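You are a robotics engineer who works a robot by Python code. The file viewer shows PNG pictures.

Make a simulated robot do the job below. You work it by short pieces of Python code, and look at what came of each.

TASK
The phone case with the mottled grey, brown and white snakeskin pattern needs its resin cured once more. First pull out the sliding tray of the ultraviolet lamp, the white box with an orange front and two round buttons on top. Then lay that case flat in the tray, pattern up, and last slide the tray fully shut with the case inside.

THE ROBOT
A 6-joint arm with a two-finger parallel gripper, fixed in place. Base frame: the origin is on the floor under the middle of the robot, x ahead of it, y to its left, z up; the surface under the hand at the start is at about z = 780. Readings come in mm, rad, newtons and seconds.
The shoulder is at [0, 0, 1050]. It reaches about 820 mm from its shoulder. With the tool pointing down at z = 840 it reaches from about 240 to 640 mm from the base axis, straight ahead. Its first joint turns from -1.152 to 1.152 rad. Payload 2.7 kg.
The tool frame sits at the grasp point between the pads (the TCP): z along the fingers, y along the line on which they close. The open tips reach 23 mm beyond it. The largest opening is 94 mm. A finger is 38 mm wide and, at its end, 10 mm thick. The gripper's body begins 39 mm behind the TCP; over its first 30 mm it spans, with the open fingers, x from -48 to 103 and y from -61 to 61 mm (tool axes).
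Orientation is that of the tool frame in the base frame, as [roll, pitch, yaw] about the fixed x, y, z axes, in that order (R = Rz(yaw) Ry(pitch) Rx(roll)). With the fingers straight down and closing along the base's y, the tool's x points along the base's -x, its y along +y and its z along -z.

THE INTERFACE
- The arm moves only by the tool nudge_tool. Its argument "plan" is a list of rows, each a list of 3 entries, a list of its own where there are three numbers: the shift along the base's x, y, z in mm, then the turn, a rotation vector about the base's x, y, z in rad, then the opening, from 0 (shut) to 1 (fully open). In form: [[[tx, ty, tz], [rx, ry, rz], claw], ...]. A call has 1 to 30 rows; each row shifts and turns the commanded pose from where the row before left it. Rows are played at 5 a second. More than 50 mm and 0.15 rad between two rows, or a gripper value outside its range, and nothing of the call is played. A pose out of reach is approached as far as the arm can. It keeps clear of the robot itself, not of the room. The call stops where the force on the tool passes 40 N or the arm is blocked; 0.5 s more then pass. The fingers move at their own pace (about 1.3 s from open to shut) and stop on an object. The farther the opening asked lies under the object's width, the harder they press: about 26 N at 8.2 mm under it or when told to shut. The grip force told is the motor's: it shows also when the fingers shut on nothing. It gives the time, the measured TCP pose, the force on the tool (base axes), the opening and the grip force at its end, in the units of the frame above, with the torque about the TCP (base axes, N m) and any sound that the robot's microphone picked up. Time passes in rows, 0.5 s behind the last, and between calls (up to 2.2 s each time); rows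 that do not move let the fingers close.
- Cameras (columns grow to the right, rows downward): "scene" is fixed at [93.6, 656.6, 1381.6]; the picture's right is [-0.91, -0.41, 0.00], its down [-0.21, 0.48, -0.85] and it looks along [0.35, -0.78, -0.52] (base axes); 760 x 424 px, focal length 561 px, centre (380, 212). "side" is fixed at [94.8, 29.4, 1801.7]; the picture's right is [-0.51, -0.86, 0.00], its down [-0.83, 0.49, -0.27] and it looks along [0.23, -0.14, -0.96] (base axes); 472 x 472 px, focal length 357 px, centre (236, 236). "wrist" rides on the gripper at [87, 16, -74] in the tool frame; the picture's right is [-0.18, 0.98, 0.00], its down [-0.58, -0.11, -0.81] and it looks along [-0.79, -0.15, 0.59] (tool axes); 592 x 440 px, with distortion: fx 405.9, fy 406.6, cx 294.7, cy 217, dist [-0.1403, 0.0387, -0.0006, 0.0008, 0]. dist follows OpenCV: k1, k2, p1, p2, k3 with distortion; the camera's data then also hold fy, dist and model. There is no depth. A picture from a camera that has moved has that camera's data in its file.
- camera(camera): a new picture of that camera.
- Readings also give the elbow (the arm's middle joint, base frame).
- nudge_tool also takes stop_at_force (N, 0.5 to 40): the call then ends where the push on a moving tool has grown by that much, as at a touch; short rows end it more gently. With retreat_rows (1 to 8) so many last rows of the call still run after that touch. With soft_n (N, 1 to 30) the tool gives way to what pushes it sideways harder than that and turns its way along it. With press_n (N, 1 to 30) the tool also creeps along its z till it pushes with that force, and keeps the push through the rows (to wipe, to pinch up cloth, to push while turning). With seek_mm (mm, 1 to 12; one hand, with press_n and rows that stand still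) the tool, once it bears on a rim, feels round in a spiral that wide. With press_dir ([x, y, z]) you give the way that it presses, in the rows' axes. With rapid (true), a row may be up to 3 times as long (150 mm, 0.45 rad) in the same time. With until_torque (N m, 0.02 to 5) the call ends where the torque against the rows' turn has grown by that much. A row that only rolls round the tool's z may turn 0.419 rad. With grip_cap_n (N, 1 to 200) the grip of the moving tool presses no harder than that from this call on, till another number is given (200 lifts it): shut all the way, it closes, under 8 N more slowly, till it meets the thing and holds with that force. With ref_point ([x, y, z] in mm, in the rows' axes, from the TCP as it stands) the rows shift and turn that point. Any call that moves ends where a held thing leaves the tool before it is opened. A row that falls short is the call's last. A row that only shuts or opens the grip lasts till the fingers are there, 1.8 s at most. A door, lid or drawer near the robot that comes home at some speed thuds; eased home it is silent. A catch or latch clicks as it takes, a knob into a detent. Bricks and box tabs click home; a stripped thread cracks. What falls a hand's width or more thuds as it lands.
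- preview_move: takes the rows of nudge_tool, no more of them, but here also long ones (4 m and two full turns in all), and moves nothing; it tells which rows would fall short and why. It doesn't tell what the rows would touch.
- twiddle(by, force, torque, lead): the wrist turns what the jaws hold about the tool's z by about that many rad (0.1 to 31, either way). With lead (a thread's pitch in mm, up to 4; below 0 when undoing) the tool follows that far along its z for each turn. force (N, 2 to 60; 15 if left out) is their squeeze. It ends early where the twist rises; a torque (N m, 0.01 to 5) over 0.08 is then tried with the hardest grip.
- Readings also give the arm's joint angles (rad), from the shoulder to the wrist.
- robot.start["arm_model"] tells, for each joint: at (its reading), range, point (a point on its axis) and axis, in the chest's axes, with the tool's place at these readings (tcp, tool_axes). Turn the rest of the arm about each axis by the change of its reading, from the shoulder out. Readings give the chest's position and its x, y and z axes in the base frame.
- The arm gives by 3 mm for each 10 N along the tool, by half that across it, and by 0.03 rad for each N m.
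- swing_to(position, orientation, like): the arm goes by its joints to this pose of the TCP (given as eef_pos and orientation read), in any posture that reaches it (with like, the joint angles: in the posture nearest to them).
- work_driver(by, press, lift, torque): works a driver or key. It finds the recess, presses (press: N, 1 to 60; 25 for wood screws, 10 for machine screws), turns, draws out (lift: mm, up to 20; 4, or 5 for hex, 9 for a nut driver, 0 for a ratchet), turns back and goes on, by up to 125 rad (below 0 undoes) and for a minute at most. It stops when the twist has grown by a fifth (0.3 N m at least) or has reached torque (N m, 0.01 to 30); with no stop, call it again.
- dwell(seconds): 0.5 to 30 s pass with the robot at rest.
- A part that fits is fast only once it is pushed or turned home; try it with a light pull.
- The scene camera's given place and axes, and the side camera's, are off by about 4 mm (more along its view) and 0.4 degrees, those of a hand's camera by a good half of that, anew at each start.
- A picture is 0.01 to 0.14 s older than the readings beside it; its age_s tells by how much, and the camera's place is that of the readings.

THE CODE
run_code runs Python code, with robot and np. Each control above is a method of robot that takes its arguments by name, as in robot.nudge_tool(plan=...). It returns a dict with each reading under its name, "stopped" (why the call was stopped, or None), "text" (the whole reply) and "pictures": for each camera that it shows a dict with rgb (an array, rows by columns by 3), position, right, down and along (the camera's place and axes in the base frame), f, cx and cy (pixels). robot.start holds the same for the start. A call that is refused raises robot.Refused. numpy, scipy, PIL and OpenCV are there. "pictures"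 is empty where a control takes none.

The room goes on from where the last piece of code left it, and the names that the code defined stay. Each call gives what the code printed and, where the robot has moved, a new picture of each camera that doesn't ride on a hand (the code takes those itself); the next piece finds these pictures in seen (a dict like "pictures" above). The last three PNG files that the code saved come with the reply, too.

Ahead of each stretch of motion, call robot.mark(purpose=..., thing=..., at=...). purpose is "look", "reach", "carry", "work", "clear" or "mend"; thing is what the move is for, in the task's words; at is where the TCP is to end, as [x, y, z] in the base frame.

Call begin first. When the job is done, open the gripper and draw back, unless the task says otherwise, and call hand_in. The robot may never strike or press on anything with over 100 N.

Request:
begin()

```text
The code runs in /workdir/runs/start0.
t: 0.0
eef_pos: [381.0, 62.4, 1041.8]
orientation: [3.14, -0.001, -3.139]
ft_force: [0.3, -0.4, 0.6]
moment: [-0.02, 0.03, -0.01]
width: 93.8
gripper_force: 0.1
joint angles: [-0.286, 0.213, 0.0, 1.908, 0.0, 1.019, 0.284]
elbow: [92.1, 26.7, 1358.3]
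chest position: [-1.1, 0.1, 1050.0]
chest axes: [[1.0, 0.0, 0.0], [0.0, 1.0, 0.0], [0.0, 0.0, 1.0]]
at 0 s; pictures: scene, side
```

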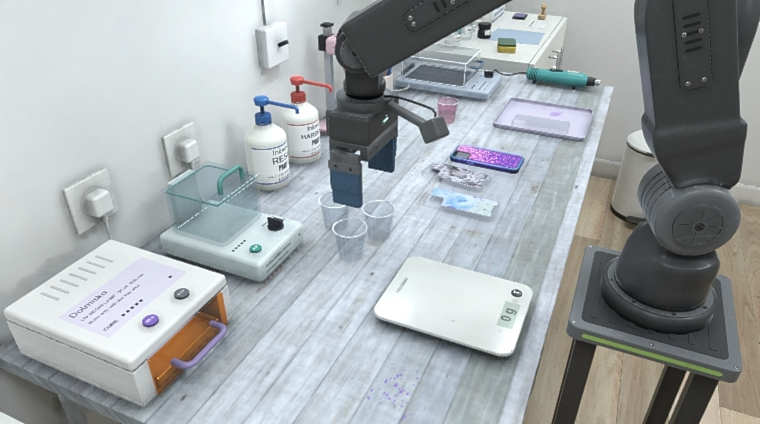

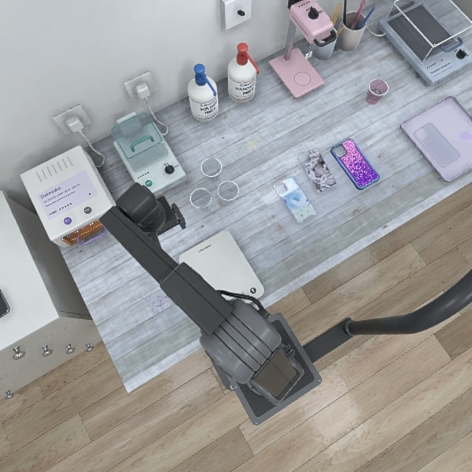

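```python
from PIL import Image
import cv2
print(robot.start.keys())
print(robot.start['arm_model'])
for k,p in robot.start['pictures'].items():
    print(k,{a:b for a,b in p.items() if a!='rgb'})
w=robot.camera(camera='wrist')
print(w['text'])
W0=w['pictures']['wrist']
print({a:b for a,b in W0.items() if a!='rgb'})
S0=robot.start['pictures']['scene'];D0=robot.start['pictures']['side']
def crop(p,box,s,name):
    im=Image.fromarray(p['rgb']).crop(box); im=im.resize((im.width*s,im.height*s),Image.BICUBIC); im.save(name)
crop(S0,(0,220,260,424),5,'a.png')
crop(D0,(260,120,400,240),8,'b.png')
crop(W0,(0,0,592,440),2,'c.png')
```

```text
dict_keys(['stopped', 'text', 't', 'eef_pos', 'orientation', 'ft_force', 'moment', 'width', 'gripper_force', 'joint angles', 'elbow', 'chest position', 'chest axes', 'pictures', 'arm_model'])
{'at': [-0.28693, 0.21345, 0.0, 1.90782, 0.0007, 1.01945, 0.28519], 'range': [[-1.11701, 1.11701], [-1.46608, 2.05949], [0.0, 0.0], [0.03491, 2.56563], [-2.86234, 2.86234], [-2.00713, 2.00713], [-3.00197, 3.00197]], 'point': [[0.0, 0.0, -117.0], [0.0, 0.0, 0.0], [19.5, 5.8, 93.8], [91.5, 27.0, 306.8], [189.3, 55.8, 277.3], [380.9, 61.7, 163.4], [381.0, 61.8, 98.4]], 'axis': [[0.0, 0.0, -1.0], [-0.2829, 0.9591, 0.0], [0.0, 0.0, 0.0], [-0.2829, 0.9591, 0.0], [0.8175, 0.2412, -0.523], [-0.2825, 0.9593, 0.0007], [0.0008, 0.0009, -1.0]], 'slides': [False, False, False, False, False, False, False], 'tcp': [381.1, 61.9, -8.6], 'tool_axes': [[-1.0, -0.0013, -0.0008], [-0.0013, 1.0, 0.0009], [0.0008, 0.0009, -1.0]]}
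scene {'position': array([  93.6,  656.6, 1381.6]), 'right': array([-0.9126, -0.4089,  0.    ]), 'down': array([-0.2136,  0.4768, -0.8527]), 'along': array([ 0.3486, -0.7781, -0.5224]), 'f': 561.3, 'cx': 380.0, 'cy': 212.0, 'age_s': 0.089}
wrist {'position': array([ 293.6,   77.6, 1113.9]), 'right': array([0.1831, 0.9831, 0.0015]), 'down': array([ 0.5809, -0.1096,  0.8066]), 'along': array([ 0.7931, -0.1467, -0.5911]), 'f': 405.9, 'cx': 294.7, 'cy': 217.0, 'fy': 406.6, 'dist': array([-0.1403,  0.0387, -0.0006,  0.0008,  0.    ]), 'model': 'radial', 'age_s': 0.102}
side {'position': array([  94.8,   29.4, 1801.7]), 'right': array([-0.5119, -0.8591,  0.    ]), 'down': array([-0.8278,  0.4932, -0.2674]), 'along': array([ 0.2297, -0.1369, -0.9636]), 'f': 356.8, 'cx': 236.0, 'cy': 236.0, 'age_s': 0.098}
taken
{'position': array([ 293.6,   77.6, 1113.9]), 'right': array([0.1831, 0.9831, 0.0015]), 'down': array([ 0.5809, -0.1096,  0.8066]), 'along': array([ 0.7931, -0.1467, -0.5911]), 'f': 405.9, 'cx': 294.7, 'cy': 217.0, 'fy': 406.6, 'dist': array([-0.1403,  0.0387, -0.0006,  0.0008,  0.    ]), 'model': 'radial', 'age_s': 0.102}
at 0 s; pictures: a.png, b.png, c.png
```

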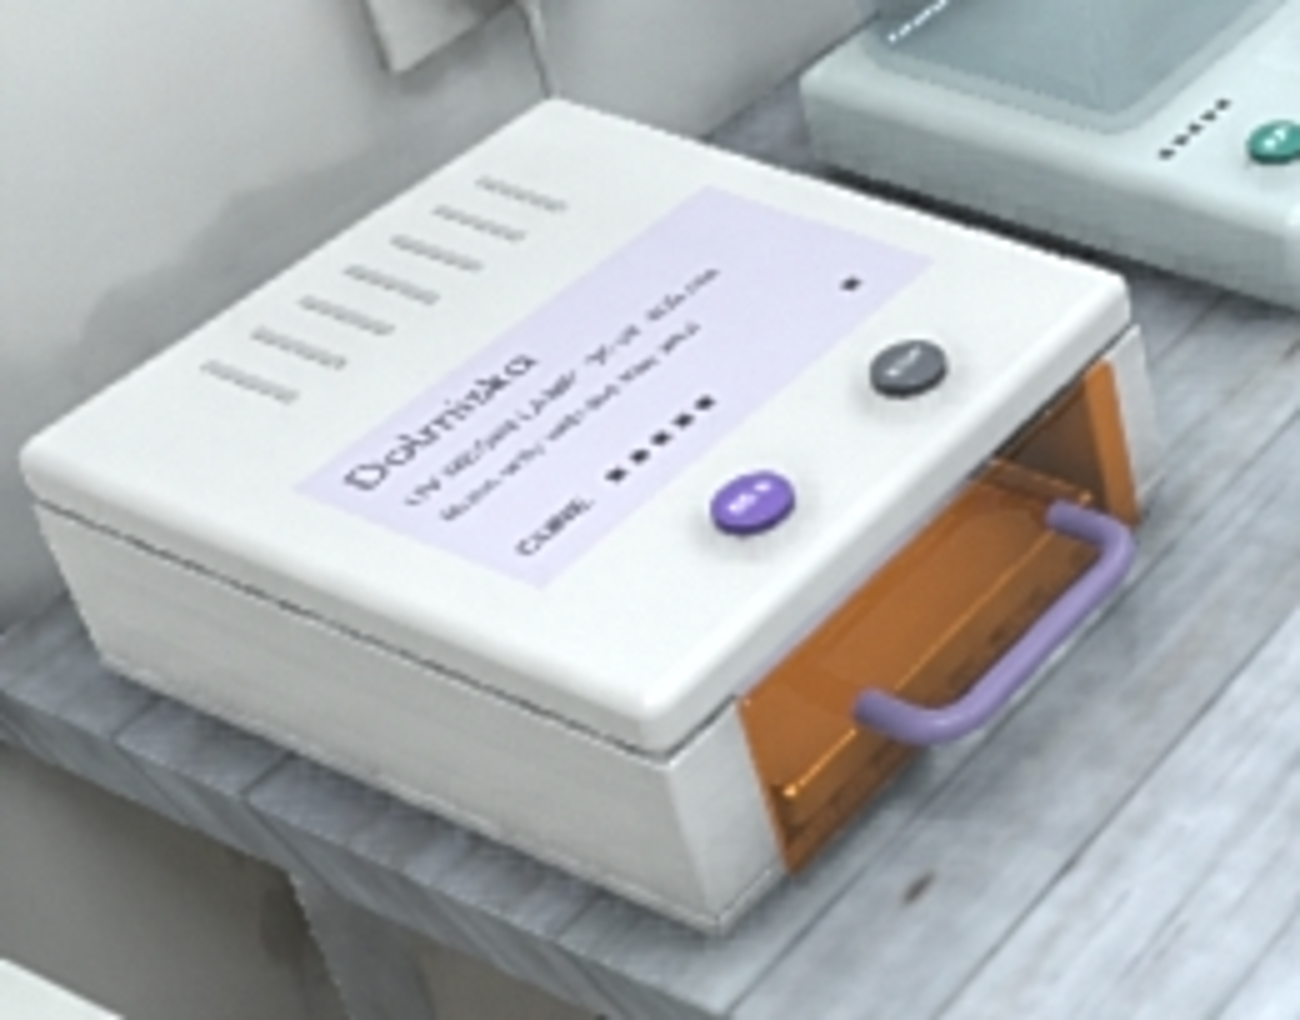

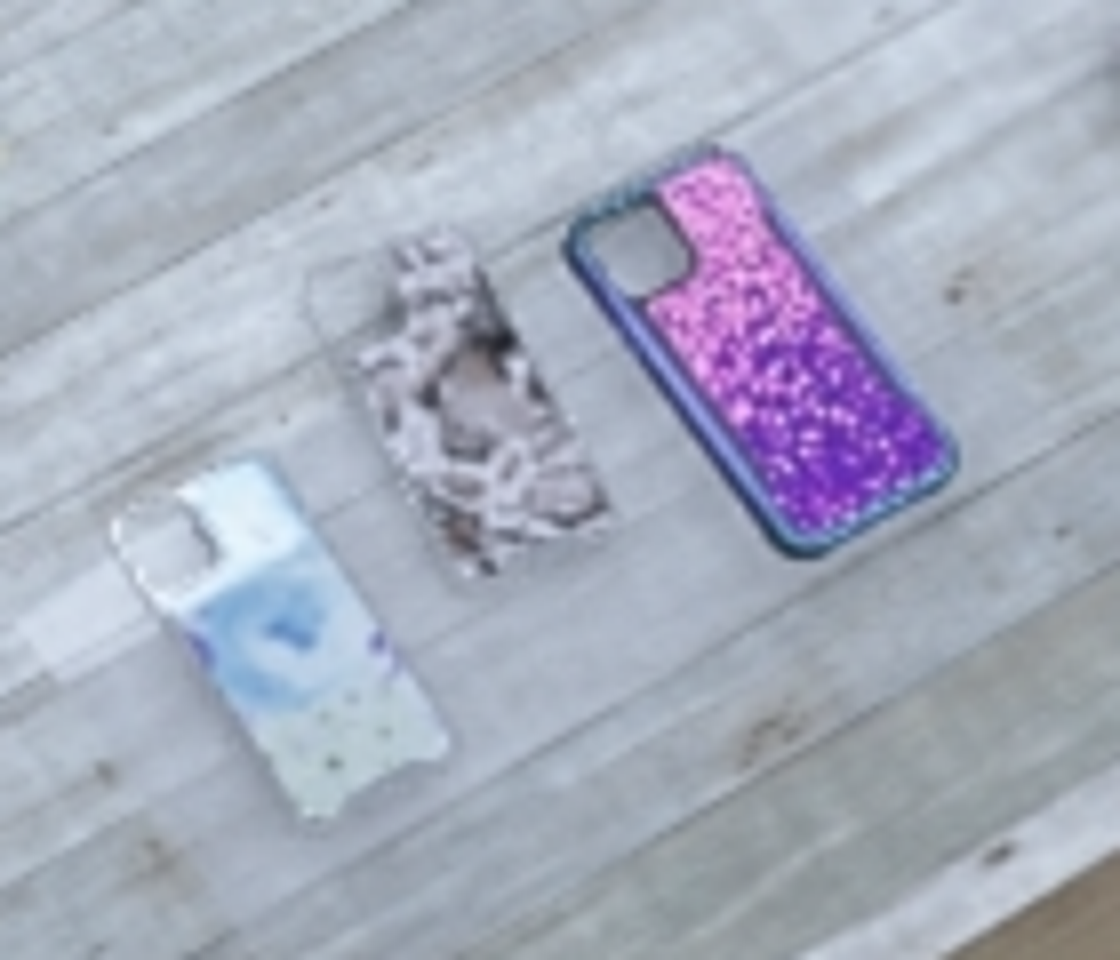

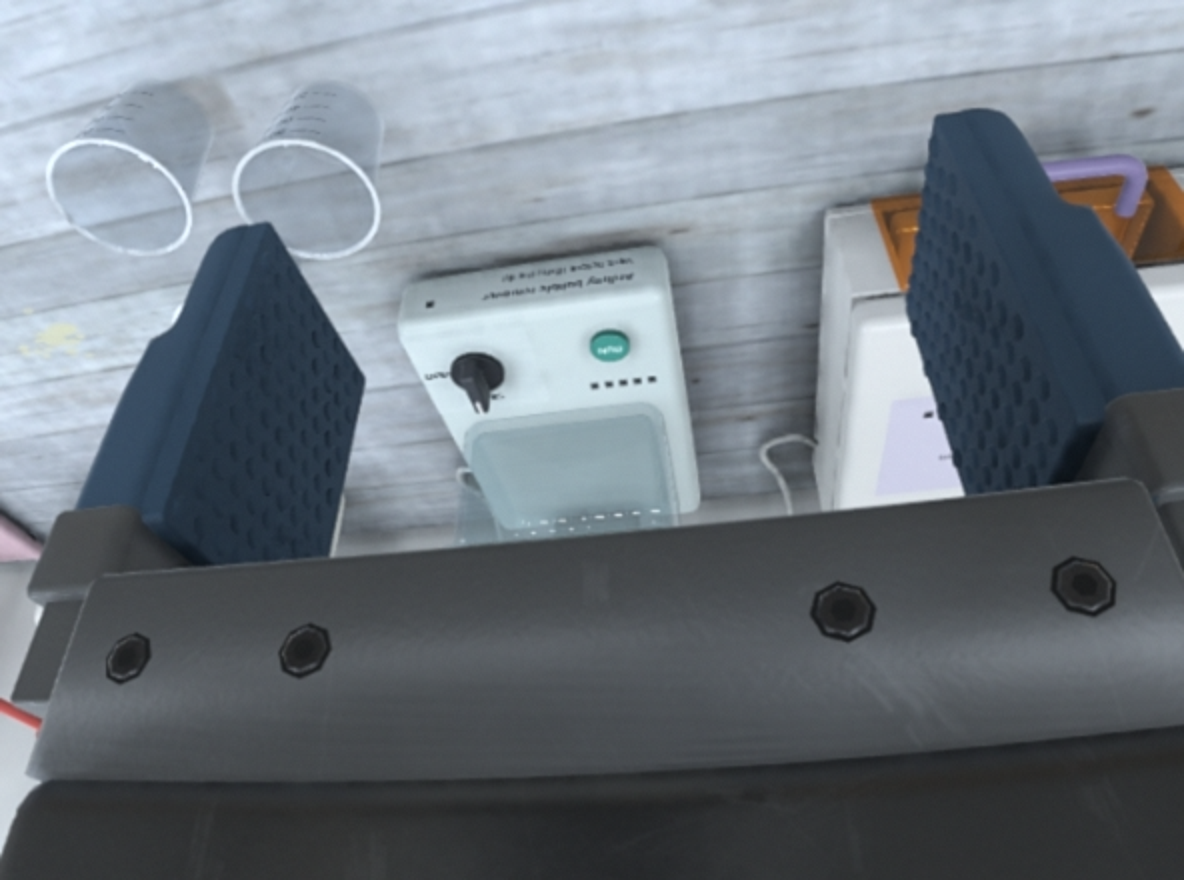

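```python
crop(D0,(10,135,140,265),8,'a.png')
crop(S0,(410,130,540,230),9,'b.png')
crop(W0,(392,50,592,200),6,'c.png')
def ray(p,u,v):
    if 'dist' in p:
        K=np.array([[p['f'],0,p['cx']],[0,p['fy'],p['cy']],[0,0,1]])
        x,y=cv2.undistortPointsIter(np.array([[[u,v]]],float),K,np.array(p['dist']),None,None,(3,100,1e-9))[0,0]
    else:
        x=(u-p['cx'])/p['f'];y=(v-p['cy'])/p['f']
    d=x*np.array(p['right'])+y*np.array(p['down'])+np.array(p['along'])
    return np.array(p['position'],float),d/np.linalg.norm(d)
def onz(p,u,v,z):
    o,d=ray(p,u,v);return o+d*(z-o[2])/d[2]
def tri(*obs):
    A=np.zeros((3,3));b=np.zeros(3);R=[]
    for p,u,v in obs:
        o,d=ray(p,u,v);M=np.eye(3)-np.outer(d,d);A+=M;b+=M@o;R.append((M,o))
    X=np.linalg.solve(A,b)
    return X.round(1),[round(float(np.linalg.norm(M@(X-o))),1) for M,o in R]
def proj(p,X):
    X=np.atleast_2d(np.array(X,float))-p['position']
    c=np.stack([X@p['right'],X@p['down'],X@p['along']],1)
    if 'dist' in p:
        K=np.array([[p['f'],0,p['cx']],[0,p['fy'],p['cy']],[0,0,1]])
        return cv2.projectPoints(c,np.zeros(3),np.zeros(3),K,np.array(p['dist']))[0][:,0]
    return np.stack([p['cx']+p['f']*c[:,0]/c[:,2],p['cy']+p['f']*c[:,1]/c[:,2]],1)
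```

```text
at 0 s; pictures: a.png, b.png, c.png
```

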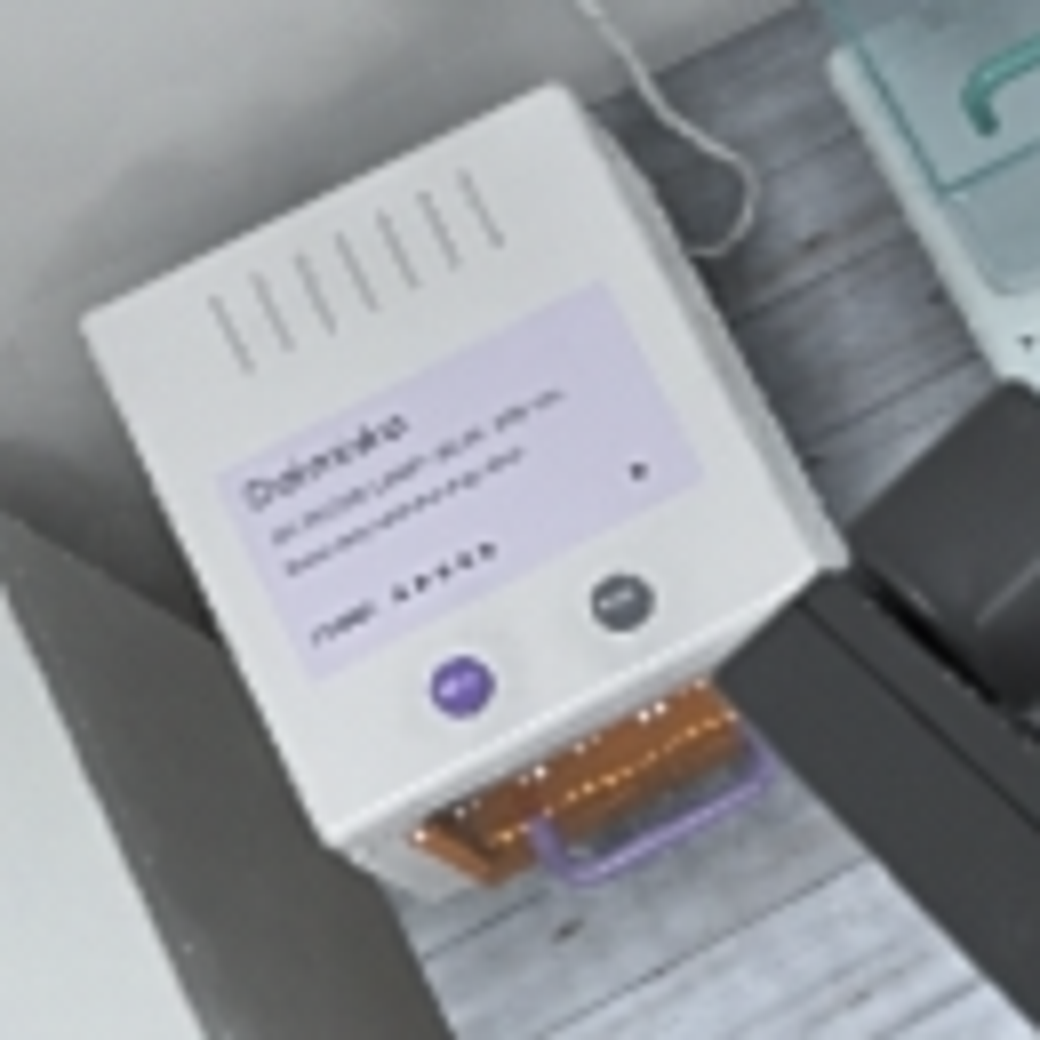

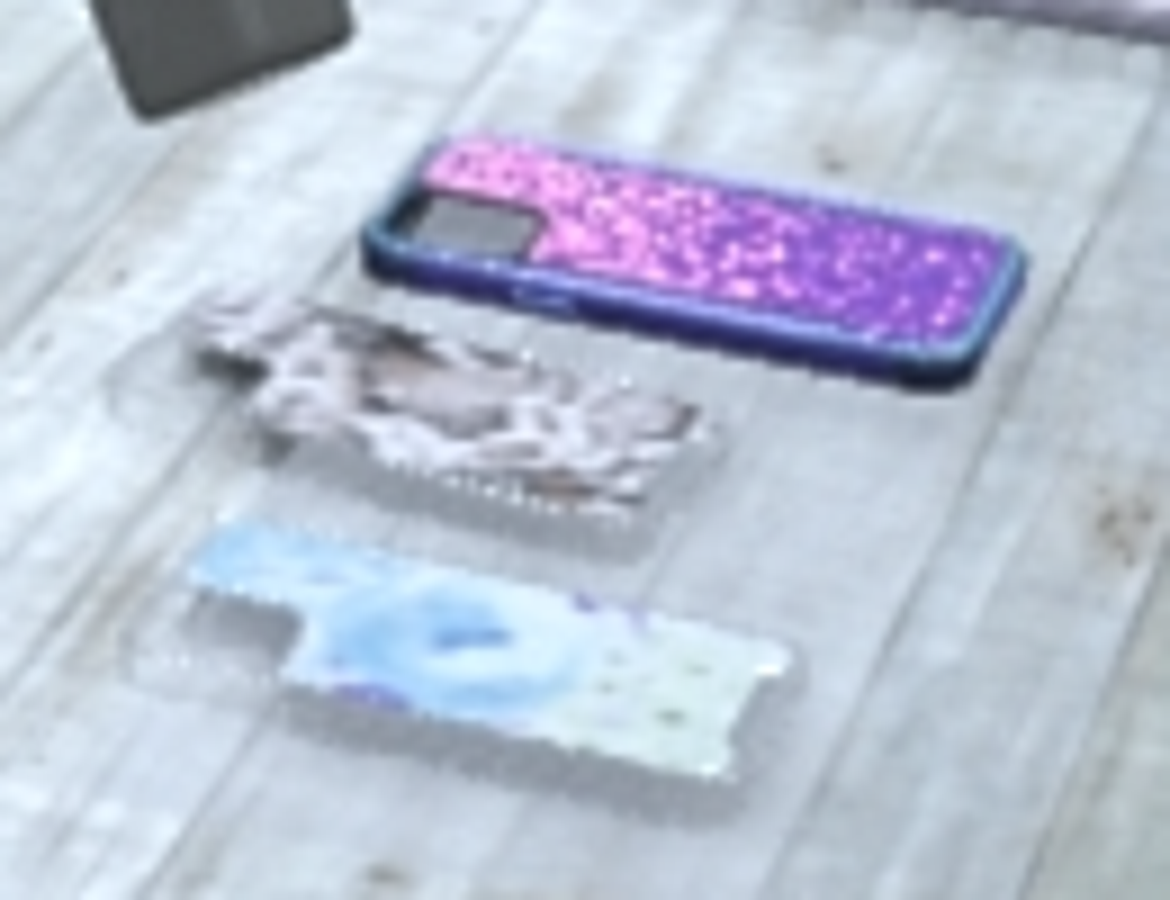

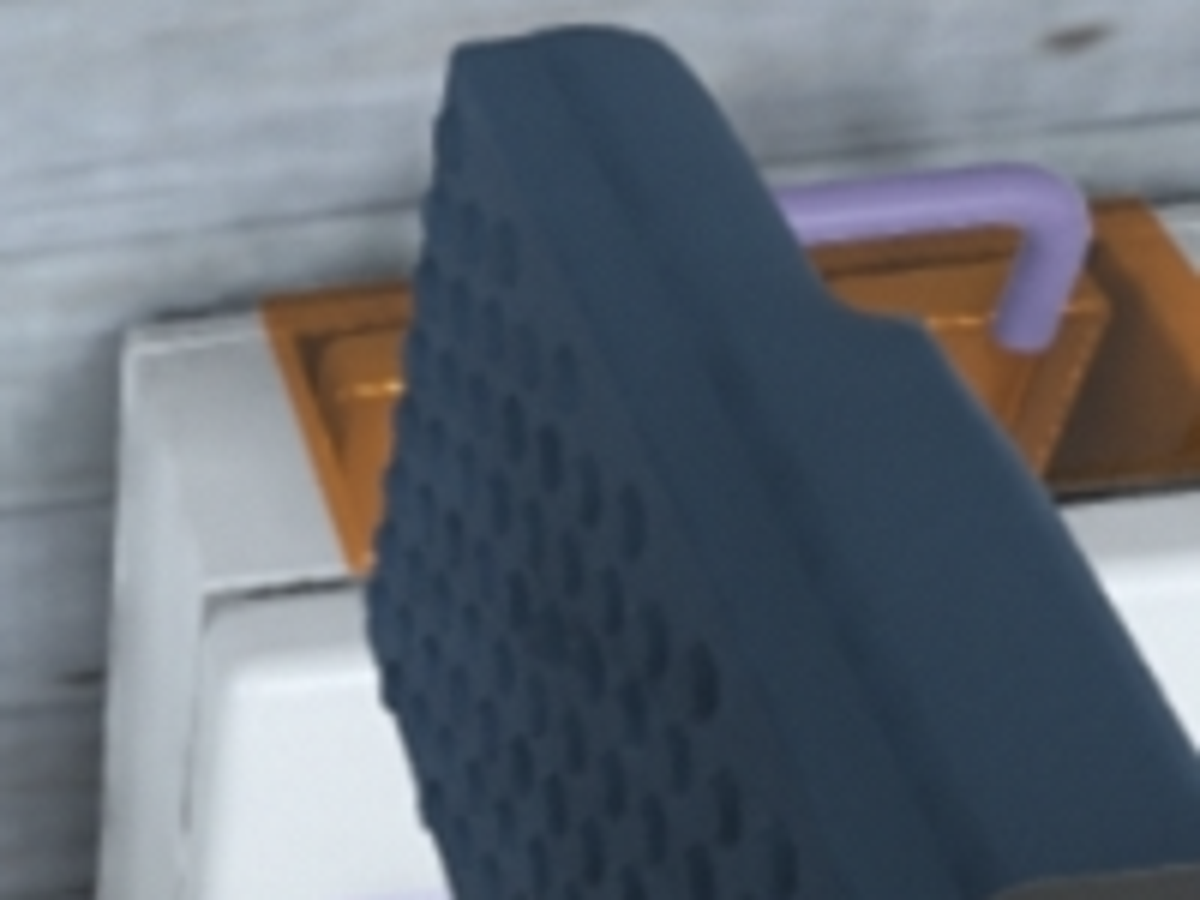

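```python
s=lambda X,Y:(S0,X/5,220+Y/5)
d=lambda X,Y:(D0,10+X/8,135+Y/8)
wv=lambda X,Y:(W0,392+X/6-.5,50+Y/6-.5)
print('knot',tri(s(917,887),d(567,932),wv(1075,38)),tri(s(917,887),d(567,932)),tri(s(917,887),wv(1075,38)))
print('purple btn',tri(s(752,498),d(461,685)))
print('grey btn',tri(s(908,364),d(621,601)))
print('led',tri(s(850,285),d(638,470),(W0,928/2-.5,414/2-.5)))
print('label c',tri(s(293,489),d(213,472)),tri(s(710,184),d(600,279)),tri(s(935,262),d(708,478)),tri(s(540,588),d(313,685)))
print('handle root L',tri(s(862,706),d(541,820),wv(1022,340)))
print('handle root R',tri(s(1053,514),d(748,722)))
print('handle corner L',tri(s(935,728),d(573,872),wv(1050,200)))
print('handle corner R',tri(s(1118,540),d(765,780)))
print('orange top L',tri(s(738,703),d(412,836)))
print('orange bot L',tri(s(790,877),d(487,886),wv(1145,198)))
print('orange top R',tri(s(1110,360),wv(352,575)))
print('orange bot R',tri(s(1142,530),wv(262,300)))
print('body bottom FL',onz(*s(718,935),780),'FR',onz(*wv(125,330),780))
for X,Y in [(80,320),(552,80),(825,560),(330,845)]: print(onz(*d(X,Y),872))
d2=lambda X,Y:(D0,260+X/8,120+Y/8)
s2=lambda X,Y:(S0,410+X/9,130+Y/9)
print('case',tri(d2(470,578),s2(628,517)),tri(d2(615,520),s2(712,415)),tri(d2(455,228),s2(225,288)))
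print('knot',tri(d2(958,292),s2(830,157)),tri(d2(765,735),s2(1125,520)),tri(d2(103,772),s2(380,875)),tri(d2(333,763),s2(670,716)))
for X,Y in [(470,590),(625,525),(460,218),(295,285)]: print(onz(*d2(X,Y),790))
```

```text
knot (array([534.5, 300.4, 781.5]), [4.3, 4.0, 0.6]) (array([534. , 300.8, 782.6]), [4.1, 4.1]) (array([537.1, 300.9, 781.2]), [2.2, 2.2])
purple btn (array([592.8, 272.2, 873.9]), [3.8, 3.8])
grey btn (array([592.6, 212.4, 874. ]), [3.8, 3.8])
led (array([636.4, 187.7, 869.5]), [4.1, 3.6, 0.6])
label c (array([711.4, 316.4, 869.8]), [3.3, 3.3]) (array([708.3, 168.5, 872.5]), [3.4, 3.4]) (array([621.6, 168.2, 869.4]), [4.0, 4.0]) (array([621.1, 317.1, 870.1]), [4.1, 4.1])
handle root L (array([559.9, 282.1, 821.3]), [3.8, 4.2, 0.5])
handle root R (array([556.9, 203.2, 822.7]), [6.2, 6.2])
handle corner L (array([536.7, 280.1, 819.6]), [4.9, 3.6, 1.4])
handle corner R (array([532.1, 206.4, 825.3]), [5.4, 5.4])
orange top L (array([563.1, 314.7, 851.7]), [4.1, 4.1])
orange bot L (array([561.1, 316.6, 790.3]), [4.0, 3.6, 0.4])
orange top R (array([563.9, 169.3, 853.5]), [1.0, 1.0])
orange bot R (array([563.4, 170.1, 788.3]), [0.6, 0.6])
body bottom FL [577.70290592 333.07434809 780.        ] FR [572.20237711 149.11816717 780.        ]
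[784.68667717 332.11068436 872.        ]
[786.38803538 149.15314292 872.        ]
[567.28917685 144.18938792 872.        ]
[560.12773703 331.58715906 872.        ]
case (array([ 328. , -400.2,  793.2]), [2.9, 2.9]) (array([ 321.5, -461.7,  792. ]), [4.8, 4.8]) (array([ 456. , -479.4,  791.6]), [4.8, 4.8])
knot (array([ 333.4, -636.7,  785.9]), [4.9, 4.9]) (array([ 220.5, -463.4,  784.8]), [3.1, 3.1]) (array([ 337.3, -241.7,  782. ]), [3.8, 3.8]) (array([ 293.7, -314.4,  793.1]), [3.7, 3.7])
[ 321.68995521 -398.91534009  790.        ]
[ 313.40585084 -464.98171866  790.        ]
[ 454.1927726  -484.64809224  790.        ]
[ 463.07423626 -412.49523308  790.        ]
at 0 s; pictures: none, as the robot has not moved
```

```python
from scipy.spatial.transform import Rotation as Rot, Slerp
from PIL import ImageDraw
def pose(r): return np.array(r['eef_pos'],float),Rot.from_euler('xyz',r['orientation'])
def overlay(p,box,s,name,lines,pts=()):
    im=Image.fromarray(p['rgb']).crop(box); im=im.resize((im.width*s,im.height*s),Image.BICUBIC)
    dr=ImageDraw.Draw(im); off=.5 if 'dist' in p else 0
    for L,c in lines:
        L=np.array(L,float); Q=np.concatenate([np.linspace(L[i],L[i+1],8) for i in range(len(L)-1)])
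        q=(proj(p,Q)+off-box[:2])*s
        dr.line([tuple(x) for x in q],fill=c,width=1)
    for X in pts:
        q=(proj(p,X)[0]+off-box[:2])*s; dr.ellipse([q[0]-3,q[1]-3,q[0]+3,q[1]+3],outline='red')
    im.save(name)
def fingers(P,R,w):
    L=[]
    for sg in(1,-1):
        for y in(w/2,w/2+10):
            L.append((P+R.apply([[-19,sg*y,-20],[-19,sg*y,23],[19,sg*y,23],[19,sg*y,-20]]),'red'))
    return L
P,R=pose(robot.start)
body=[(P+R.apply([[-48,-61,-39],[103,-61,-39],[103,61,-39],[-48,61,-39],[-48,-61,-39]]),'yellow')]
overlay(S0,(300,70,470,220),7,'a.png',fingers(P,R,94)+body)
overlay(W0,(0,0,592,440),2,'b.png',fingers(P,R,94))
print('scale',[onz(S0,u,v,800).round() for u,v in [(374,308),(410,256),(533,287),(512,354)]])
print('scale',[onz(D0,u,v,800).round() for u,v in [(178,255),(228,229),(265,293)]])
print('cups',tri((S0,350,228),(D0,200,198)),tri((S0,378,208),(D0,228,191)))
```

```text
scale [array([374.,  54., 800.]), array([373., -96., 800.]), array([159., -98., 800.]), array([157.,  63., 800.])]
scale [array([370.,  59., 800.]), array([ 364., -104.,  800.]), array([150., -98., 800.])]
cups (array([476.6, -75.5, 842.2]), [2.6, 2.6]) (array([ 456.1, -155.1,  843.5]), [5.0, 5.0])
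at 0 s; pictures: a.png, b.png
```

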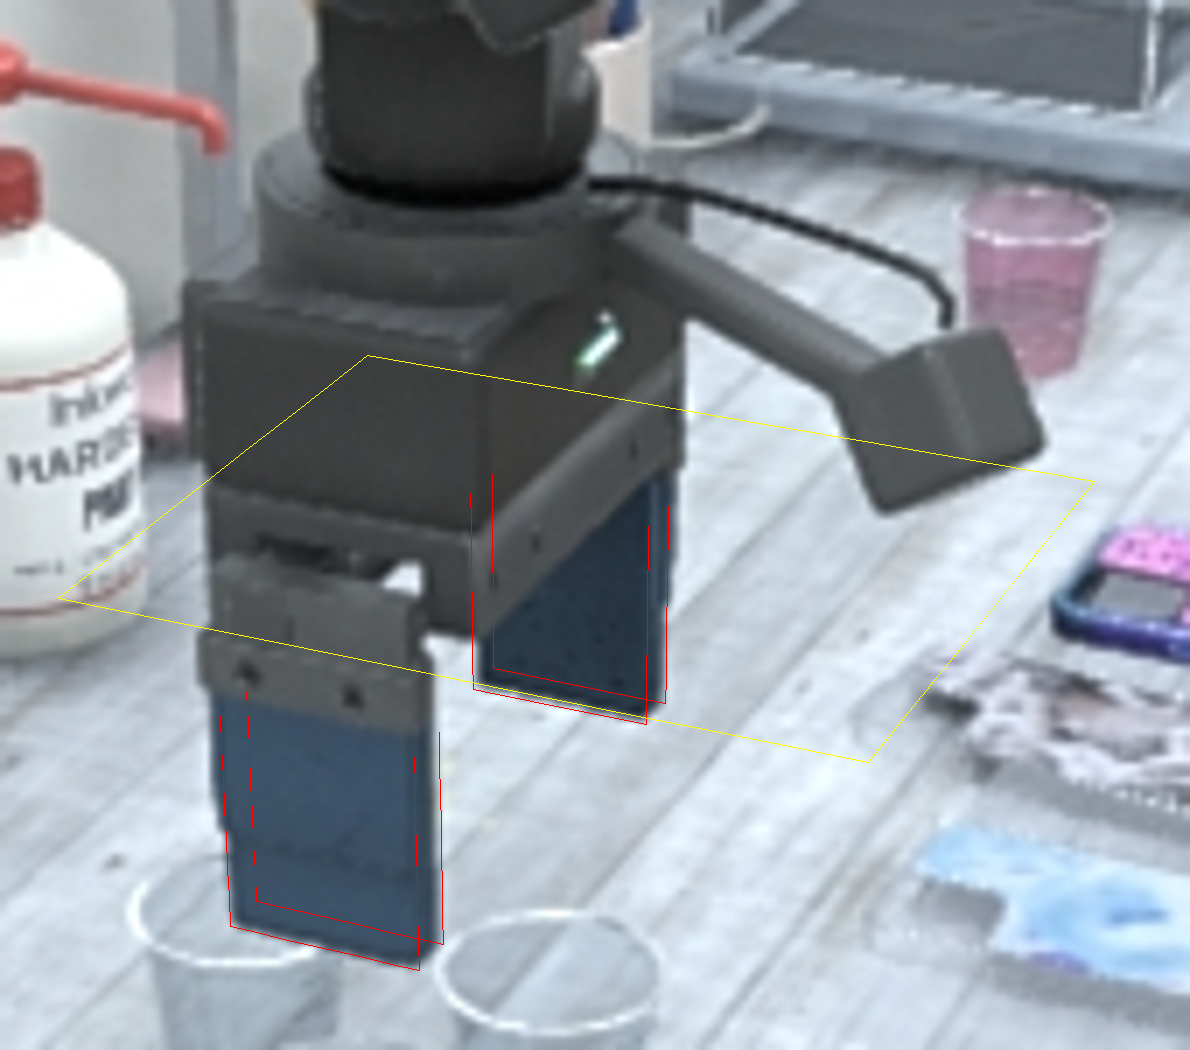

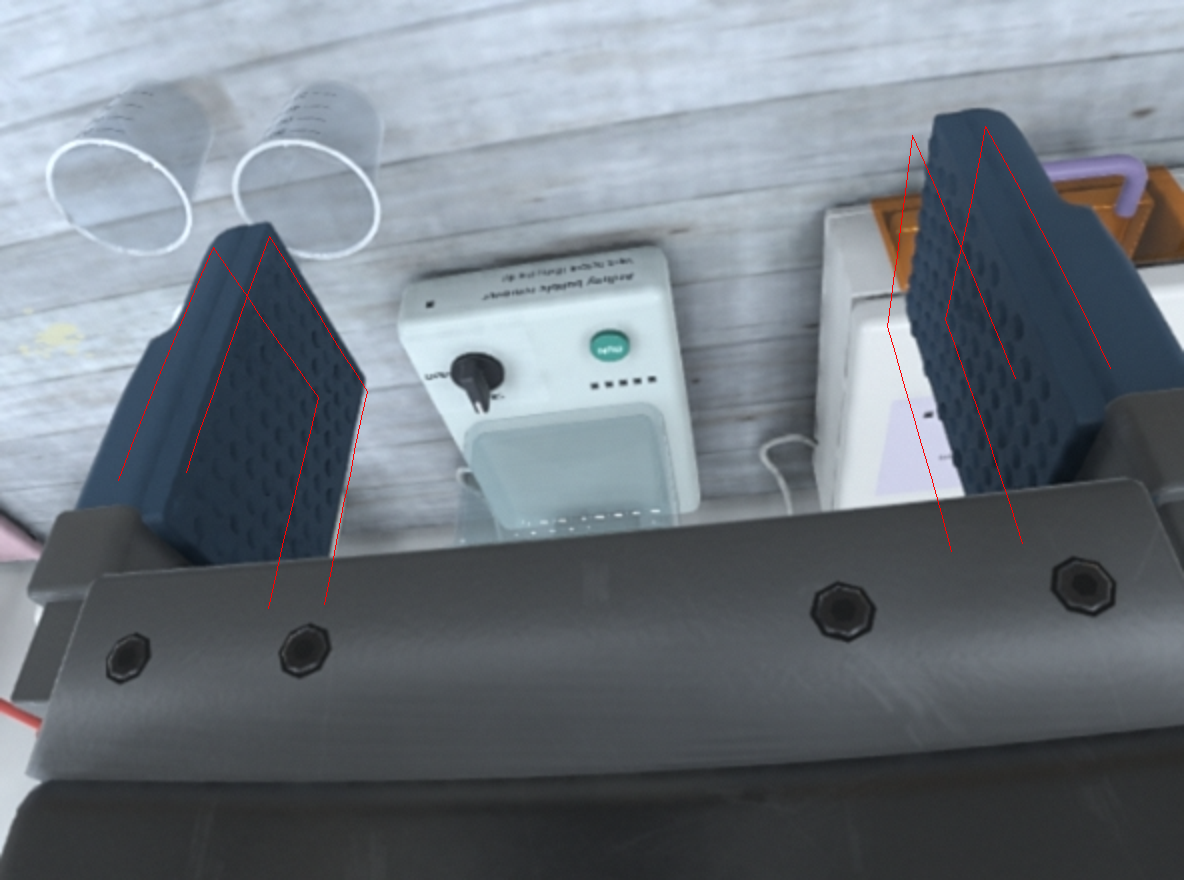

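```python
RD=Rot.from_matrix(np.diag([-1.,1,-1]))
def ori(yaw,tilt=0.):  # tilt>0: fingers lean toward +x
    return Rot.from_rotvec([0,-tilt,0])*Rot.from_rotvec([0,0,yaw])*RD
last=robot.start
def mkrows(P0,R0,g0,pts,R1,g1,step=32,rstep=0.11,rspan=(0,1),gspan=(0,1),nmin=2):
    # smooth Bezier path through control points, eased
    C=np.array([P0]+list(pts),float)
    from scipy.special import comb
    n=len(C)-1; t=np.linspace(0,1,400)
    B=sum(comb(n,i)*np.outer((1-t)**(n-i)*t**i,C[i]) for i in range(n+1))
    sl=np.r_[0,np.cumsum(np.linalg.norm(np.diff(B,axis=0),axis=1))]+1e-9*t
    rv=(R1*R0.inv()).as_rotvec()
    N=nmin
    while True:
        v=np.minimum(1,np.minimum(np.arange(1,N+1),np.arange(N,0,-1))/3.)
        u=np.r_[0,np.cumsum(v)]/v.sum()
        Q=np.stack([np.interp(u*sl[-1],sl,B[:,k]) for k in range(3)],1)
        ur=np.clip((u-rspan[0])/(rspan[1]-rspan[0]),0,1)
        ug=np.clip((u-gspan[0])/(gspan[1]-gspan[0]),0,1)
        if np.linalg.norm(np.diff(Q,axis=0),axis=1).max()<=step and np.diff(ur).max()*np.linalg.norm(rv)<=rstep: break
        N+=1
    return [[(Q[i+1]-Q[i]).tolist(),(rv*(ur[i+1]-ur[i])).tolist(),float(g0+(g1-g0)*ug[i+1])] for i in range(N)]
def go(rows,**k):
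    global last
    last=robot.nudge_tool(plan=rows,**k); print(last['text']); return last
def wrist():
    return robot.camera(camera='wrist')['pictures']['wrist']
P,R=pose(last)
RH=ori(np.pi/2,np.radians(15))
T=np.array([519,242,880.])
rows=mkrows(P,R,1,[[490,242,1000],T],RH,0.24,rspan=(0,.85),gspan=(0,.7),rstep=0.13)
print(len(rows)); pv=robot.preview_move(plan=rows); print(pv['text'])
```

```text
17
every row is in reach
at 0 s; pictures: scene, side
```

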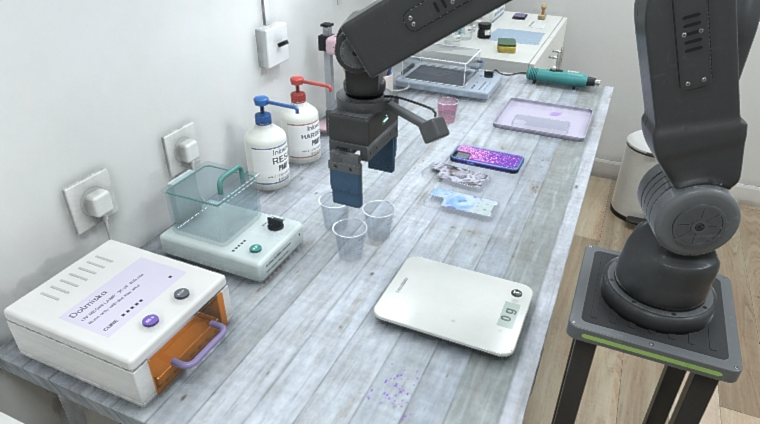

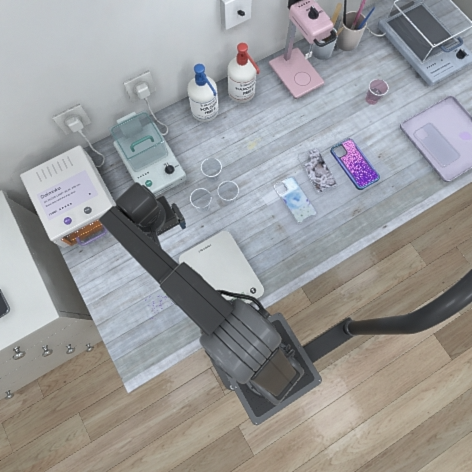

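```python
print(RH.as_matrix().round(2))
print(robot.preview_move(plan=rows+[[[13,0,-48],[0,0,0],.24],[[-200,0,0],[0,0,0],.24]])['text'])
robot.mark(purpose='reach',thing="handle of the lamp's sliding tray",at=[532,242,832])
go(rows)
W1=wrist()
P,R=pose(last)
H=[([[560,282,821],[535,282,821],[535,203,821],[560,203,821]],'lime'),([[562,316,852],[562,169,852],[562,169,789],[562,316,789],[562,316,852]],'cyan')]
overlay(W1,(0,0,592,440),2,'b.png',fingers(P,R,last['width'])+H)
```

```text
[[-0.   -0.97  0.26]
 [-1.    0.    0.  ]
 [-0.   -0.26 -0.97]]
every row is in reach
t: 3.9
eef_pos: [517.8, 241.7, 879.5]
orientation: [-2.881, 0.004, -1.572]
ft_force: [0.6, -0.2, -0.2]
moment: [-0.01, 0.03, 0.01]
width: 22.5
gripper_force: 0.0
joint angles: [-0.559, 0.887, 0.0, 1.417, -0.227, 0.627, -0.84]
elbow: [223.1, 140.4, 1228.7]
joints allow a turn about the tool's z of: [3.84, -2.094]
chest position: [-1.1, 0.1, 1050.0]
chest axes: [[1.0, 0.0, 0.0], [0.0, 1.0, 0.0], [0.0, 0.0, 1.0]]
at 4 s; pictures: scene, side, b.png
```

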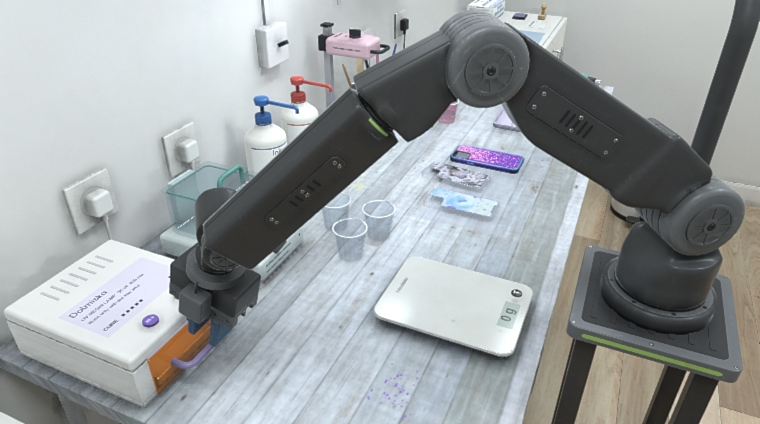

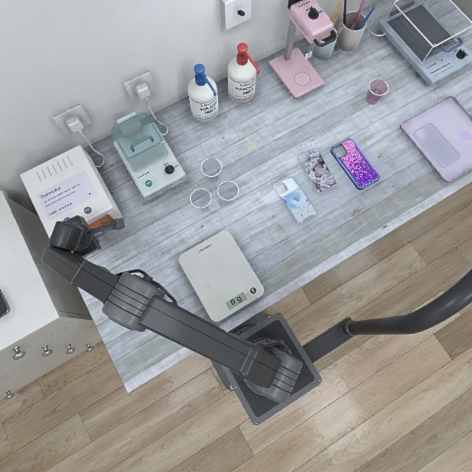

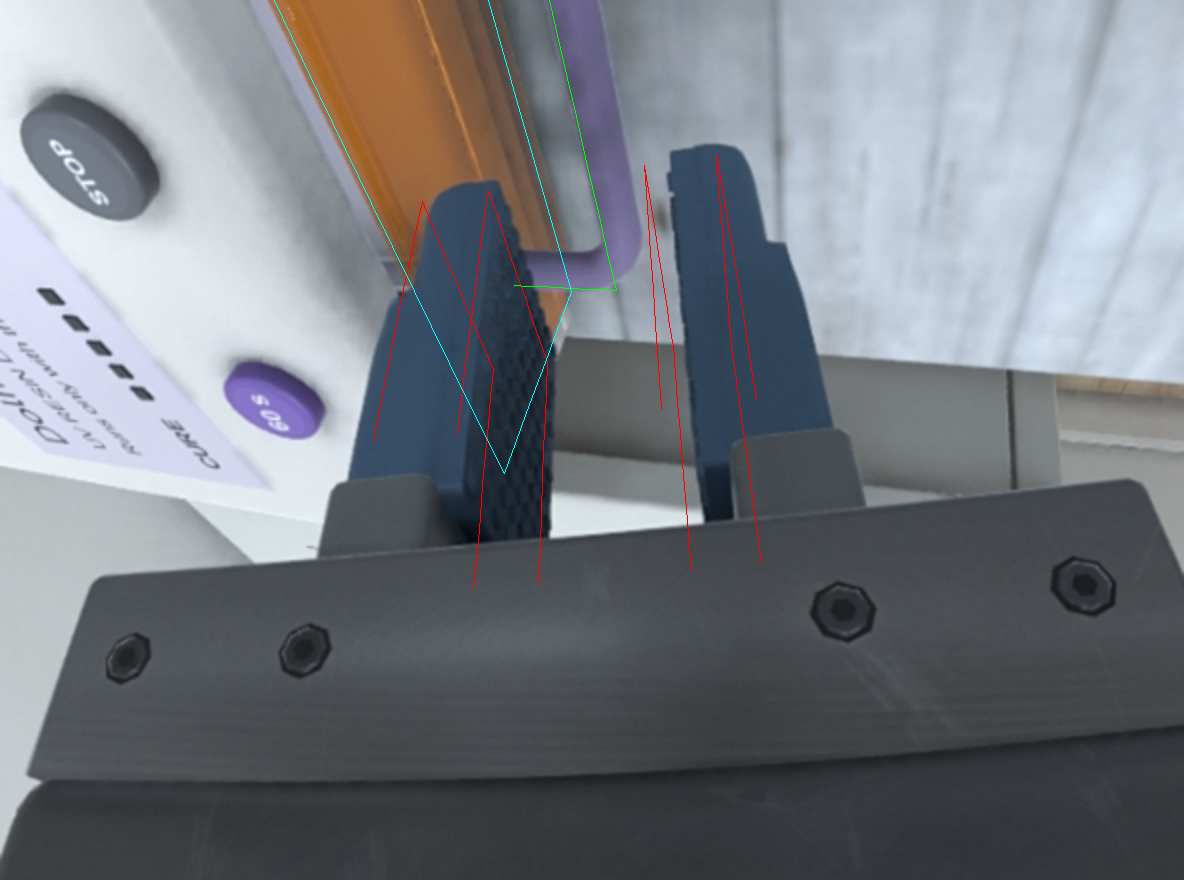

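```python
from scipy.optimize import least_squares
S1=seen['scene'];D1=seen['side']
PW={'W0':pose(robot.start),'W1':pose(last)}
pics={'S':S0,'D':D0,'W0':W0,'W1':W1}
def corr(p,x):
    A=np.stack([p['right'],p['down'],p['along']],1)
    q=dict(p); q['position']=p['position']+A@x[:3]
    B=A@Rot.from_rotvec(x[3:]).as_matrix()
    q['right'],q['down'],q['along']=B.T
    return q
s=lambda X,Y:('S',X/5,220+Y/5)
d=lambda X,Y:('D',10+X/8,135+Y/8)
wv=lambda X,Y:('W0',392+X/6-.5,50+Y/6-.5)
w2=lambda n,X,Y:(n,X/2-.5,Y/2-.5)
d2=lambda X,Y:('D',260+X/8,120+Y/8)
s2=lambda X,Y:('S',410+X/9,130+Y/9)
OBS={'knot':[s(917,887),d(567,932),wv(1075,38),w2('W1',662,217)],
'pb':[s(752,498),d(461,685),w2('W1',268,404)],
'gb':[s(908,364),d(621,601),w2('W1',80,162)],
'led':[s(850,285),d(638,470),w2('W0',928,414)],
'l1':[s(616,474),d(400,594),w2('W1',143,393)],
'l5':[s(707,402),d(489,550),w2('W1',50,297)],
'lc1':[s(293,489),d(213,472)],'lc2':[s(710,184),d(600,279),w2('W0',875,496)],'lc3':[s(935,262),d(708,478),w2('W0',890,400)],'lc4':[s(540,588),d(313,685),w2('W1',274,490)],
'hrL':[s(862,706),d(541,820),wv(1022,340)],
'obL':[s(790,877),d(487,886),wv(1145,198)],
'otR':[s(1110,360),wv(352,575)],'obR':[s(1142,530),wv(262,300)],
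'k1':[d2(958,292),s2(830,157)],'k2':[d2(765,735),s2(1125,520)],'k3':[d2(103,772),s2(380,875)],'k4':[d2(333,763),s2(670,716)],
'green':[s(1277,140),('D',148.5,182.7),w2('W0',610,347)],
}
ONT=['knot','k1','k2','k3']
FO=[('W0',[19,-46.9,23],270,223),('W0',[-19,-46.9,23],365,380),('W0',[19,46.9,23],935,116),('W1',[19,-11.25,23],498,181),('W1',[19,11.25,23],671,151),('W0',[-19,46.9,23],910,315)]
def BA():
    names=list(OBS)
    X0=np.array([tri(*[(pics[n],u,v) for n,u,v in OBS[k]])[0] for k in names])
    def cams(x): return {n:corr(p,x[{'S':0,'D':6,'W':12}[n[0]]:][:6]) for n,p in pics.items()}
    def f(x):
        C=cams(x); X=x[20:].reshape(-1,3); r=[]
        for k,Y in zip(names,X):
            for n,u,v in OBS[k]: r+=list((proj(C[n],Y)[0]-[u,v])/(1.2 if n[0]=='W' else .4))
            if k in ONT: r.append((Y[2]-x[18])/.3)
        for n,t,u,v in FO:
            t=np.array(t,float); t[1]+=np.sign(t[1])*x[19]
            r+=list((proj(C[n],PW[n][0]+PW[n][1].apply(t))[0]-[u/2-.5,v/2-.5])/2.5)
        sg=np.array([4,4,6,.007,.007,.007]*2+[2.4,2.4,3,.004,.004,.004])
        return np.r_[r,x[:18]/sg,(x[18]-780)/3]
    o=least_squares(f,np.r_[np.zeros(18),780,1,X0.ravel()],x_scale='jac',loss='soft_l1')
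    print('cost',o.cost,'cams',o.x[:18].reshape(3,6).round(4),'table',o.x[18],o.x[19])
    for k,Y in zip(names,o.x[20:].reshape(-1,3)): print(k,Y.round(1))
    return o.x,cams(o.x)
np.set_printoptions(suppress=True)
xc,C=BA()
# bar: planes from the views of its centre line
def plane(p,a,b):
    o,d1=ray(p,*a);_,d2_=ray(p,*b);n=np.cross(d1,d2_);n/=np.linalg.norm(n);return n,n@o
pl=[plane(C['W1'],w2('W1',575,0)[1:],w2('W1',619,215)[1:]),plane(C['S'],s(985,702)[1:],s(1105,578)[1:]),plane(C['W0'],wv(800,215)[1:],wv(1000,195)[1:])]
for y in(215,242,270):
    A=np.array([[n[0],n[2]] for n,c in pl]);b=np.array([c-n[1]*y for n,c in pl]);z=np.linalg.lstsq(A,b,rcond=None)[0];print(y,z,A@z-b)
print('bar edges',onz(C['W1'],549/2,0,821),onz(C['W1'],600/2,0,821),onz(C['W1'],599/2,110,821),onz(C['W1'],640/2,110,821))
print('plate top',onz(C['W1'],278/2,0,852),onz(C['W1'],405/2,265/2,852),onz(C['W1'],258/2,0,852))
crop(W1,(100,0,400,220),4,'a.png')
```

```text
cost 10.684739916098696 cams [[ 2.5596 -0.9286  3.0432 -0.0015  0.0003  0.0005]
 [-0.8156 -2.3598 -0.7345  0.0034  0.0002  0.0003]
 [-1.6056  1.6111  1.3915 -0.0004 -0.0027 -0.0012]] table 780.6479851029421 1.3349339011871701
knot [537.3 297.5 780.7]
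pb [596.  268.8 872.6]
gb [595.9 208.7 872.6]
led [639.1 184.6 869.1]
l1 [638.5 274.6 869.8]
l5 [637.9 242.1 870.1]
lc1 [714.6 313.  868.5]
lc2 [711.6 164.7 870.9]
lc3 [624.9 164.6 867.9]
lc4 [624.1 314.2 869.3]
hrL [562.6 279.3 820.2]
obL [563.8 313.7 789.5]
otR [563.  166.1 853. ]
obR [562.5 166.7 787.2]
k1 [ 336.7 -645.1  780.7]
k2 [ 222.5 -469.3  780.7]
k3 [ 339.4 -244.8  780.6]
k4 [ 295.9 -318.7  790.4]
green [604.4  27.3 829.6]
215 [533.41331379 820.52977593] [-0.00330046 -0.08859721 -0.08545351]
242 [533.43251488 820.69517273] [-0.00783975 -0.21044932 -0.20298193]
270 [533.45242712 820.86669533] [-0.01254715 -0.33681447 -0.32486325]
bar edges [537.62989253 216.73436326 821.        ] [528.82865434 217.30139938 821.        ] [537.8136792  264.46870896 821.        ] [528.9256138  264.16988868 821.        ]
plate top [564.39166912 198.13585143 852.        ] [564.32616414 249.19248709 852.        ] [567.71496758 197.7637425  852.        ]
at 4 s; pictures: a.png
```

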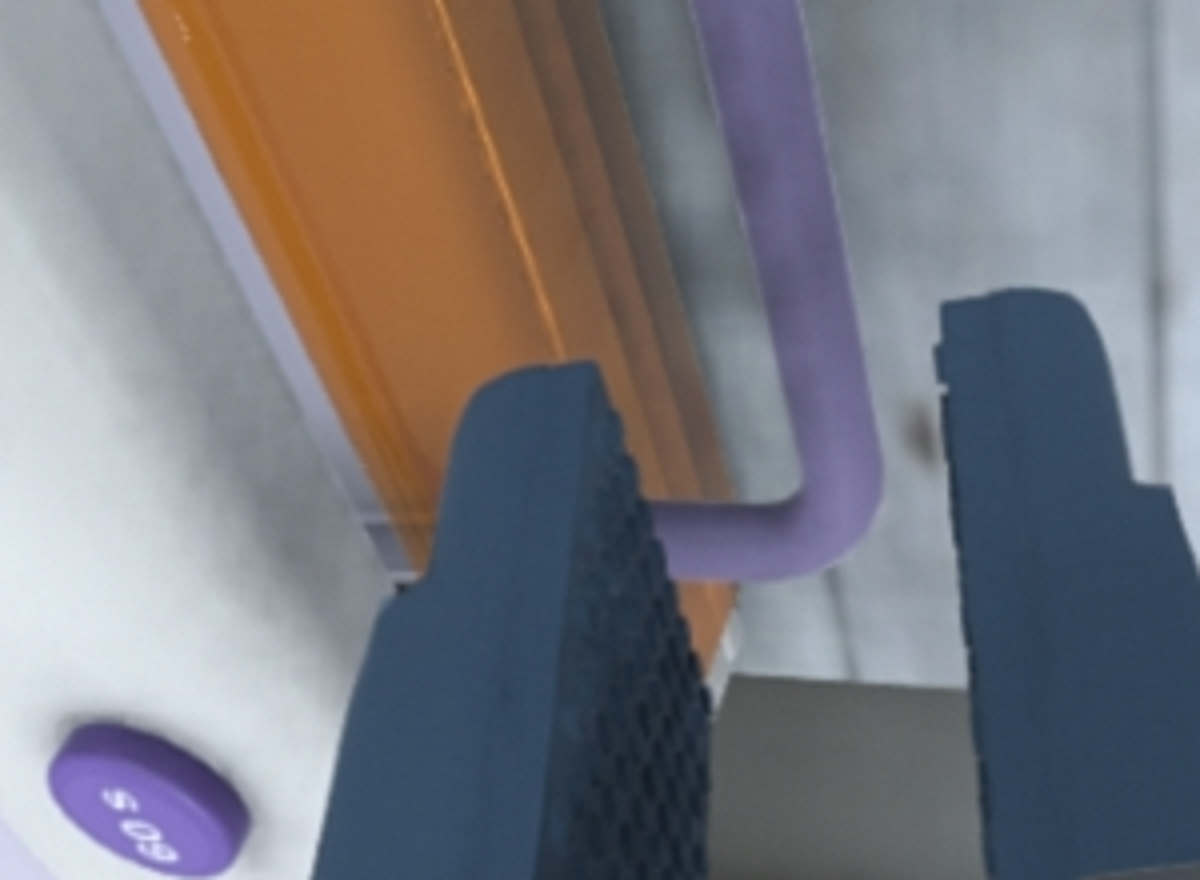

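```python
P,R=pose(last)
T=np.array([530.3,239.7,831.3])
robot.mark(purpose='reach',thing="handle of the lamp's sliding tray",at=T.tolist())
rows=mkrows(P,R,.24,[T],R,.24,step=15)
go(rows,stop_at_force=8)
if not last['stopped']:
    go([[[0,0,0],[0,0,0],0.0]],grip_cap_n=25)
W2=wrist();crop(W2,(0,0,592,440),2,'b.png')
```

```text
t: 6.5
eef_pos: [530.9, 240.0, 831.2]
orientation: [-2.882, 0.004, -1.572]
ft_force: [0.4, -0.4, 0.2]
moment: [0.01, -0.02, 0.01]
width: 22.5
gripper_force: 0.1
joint angles: [-0.543, 1.012, 0.0, 1.344, -0.239, 0.574, -0.838]
elbow: [244.5, 144.9, 1193.7]
joints allow a turn about the tool's z of: [3.84, -2.094]
chest position: [-1.1, 0.1, 1050.0]
chest axes: [[1.0, 0.0, 0.0], [0.0, 1.0, 0.0], [0.0, 0.0, 1.0]]
t: 7.2
eef_pos: [531.0, 240.0, 831.2]
orientation: [-2.882, 0.001, -1.559]
ft_force: [0.4, 0.0, 0.6]
mean force: [0.45, -0.2, 0.38]
moment: [-0.15, -0.01, 0.35]
width: 8.7
gripper_force: 26.1
joint angles: [-0.543, 1.012, 0.0, 1.344, -0.241, 0.574, -0.85]
elbow: [244.5, 144.9, 1193.7]
joints allow a turn about the tool's z of: [3.84, -2.094]
chest position: [-1.1, 0.1, 1050.0]
chest axes: [[1.0, 0.0, 0.0], [0.0, 1.0, 0.0], [0.0, 0.0, 1.0]]
at 7 s; pictures: scene, side, b.png
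```

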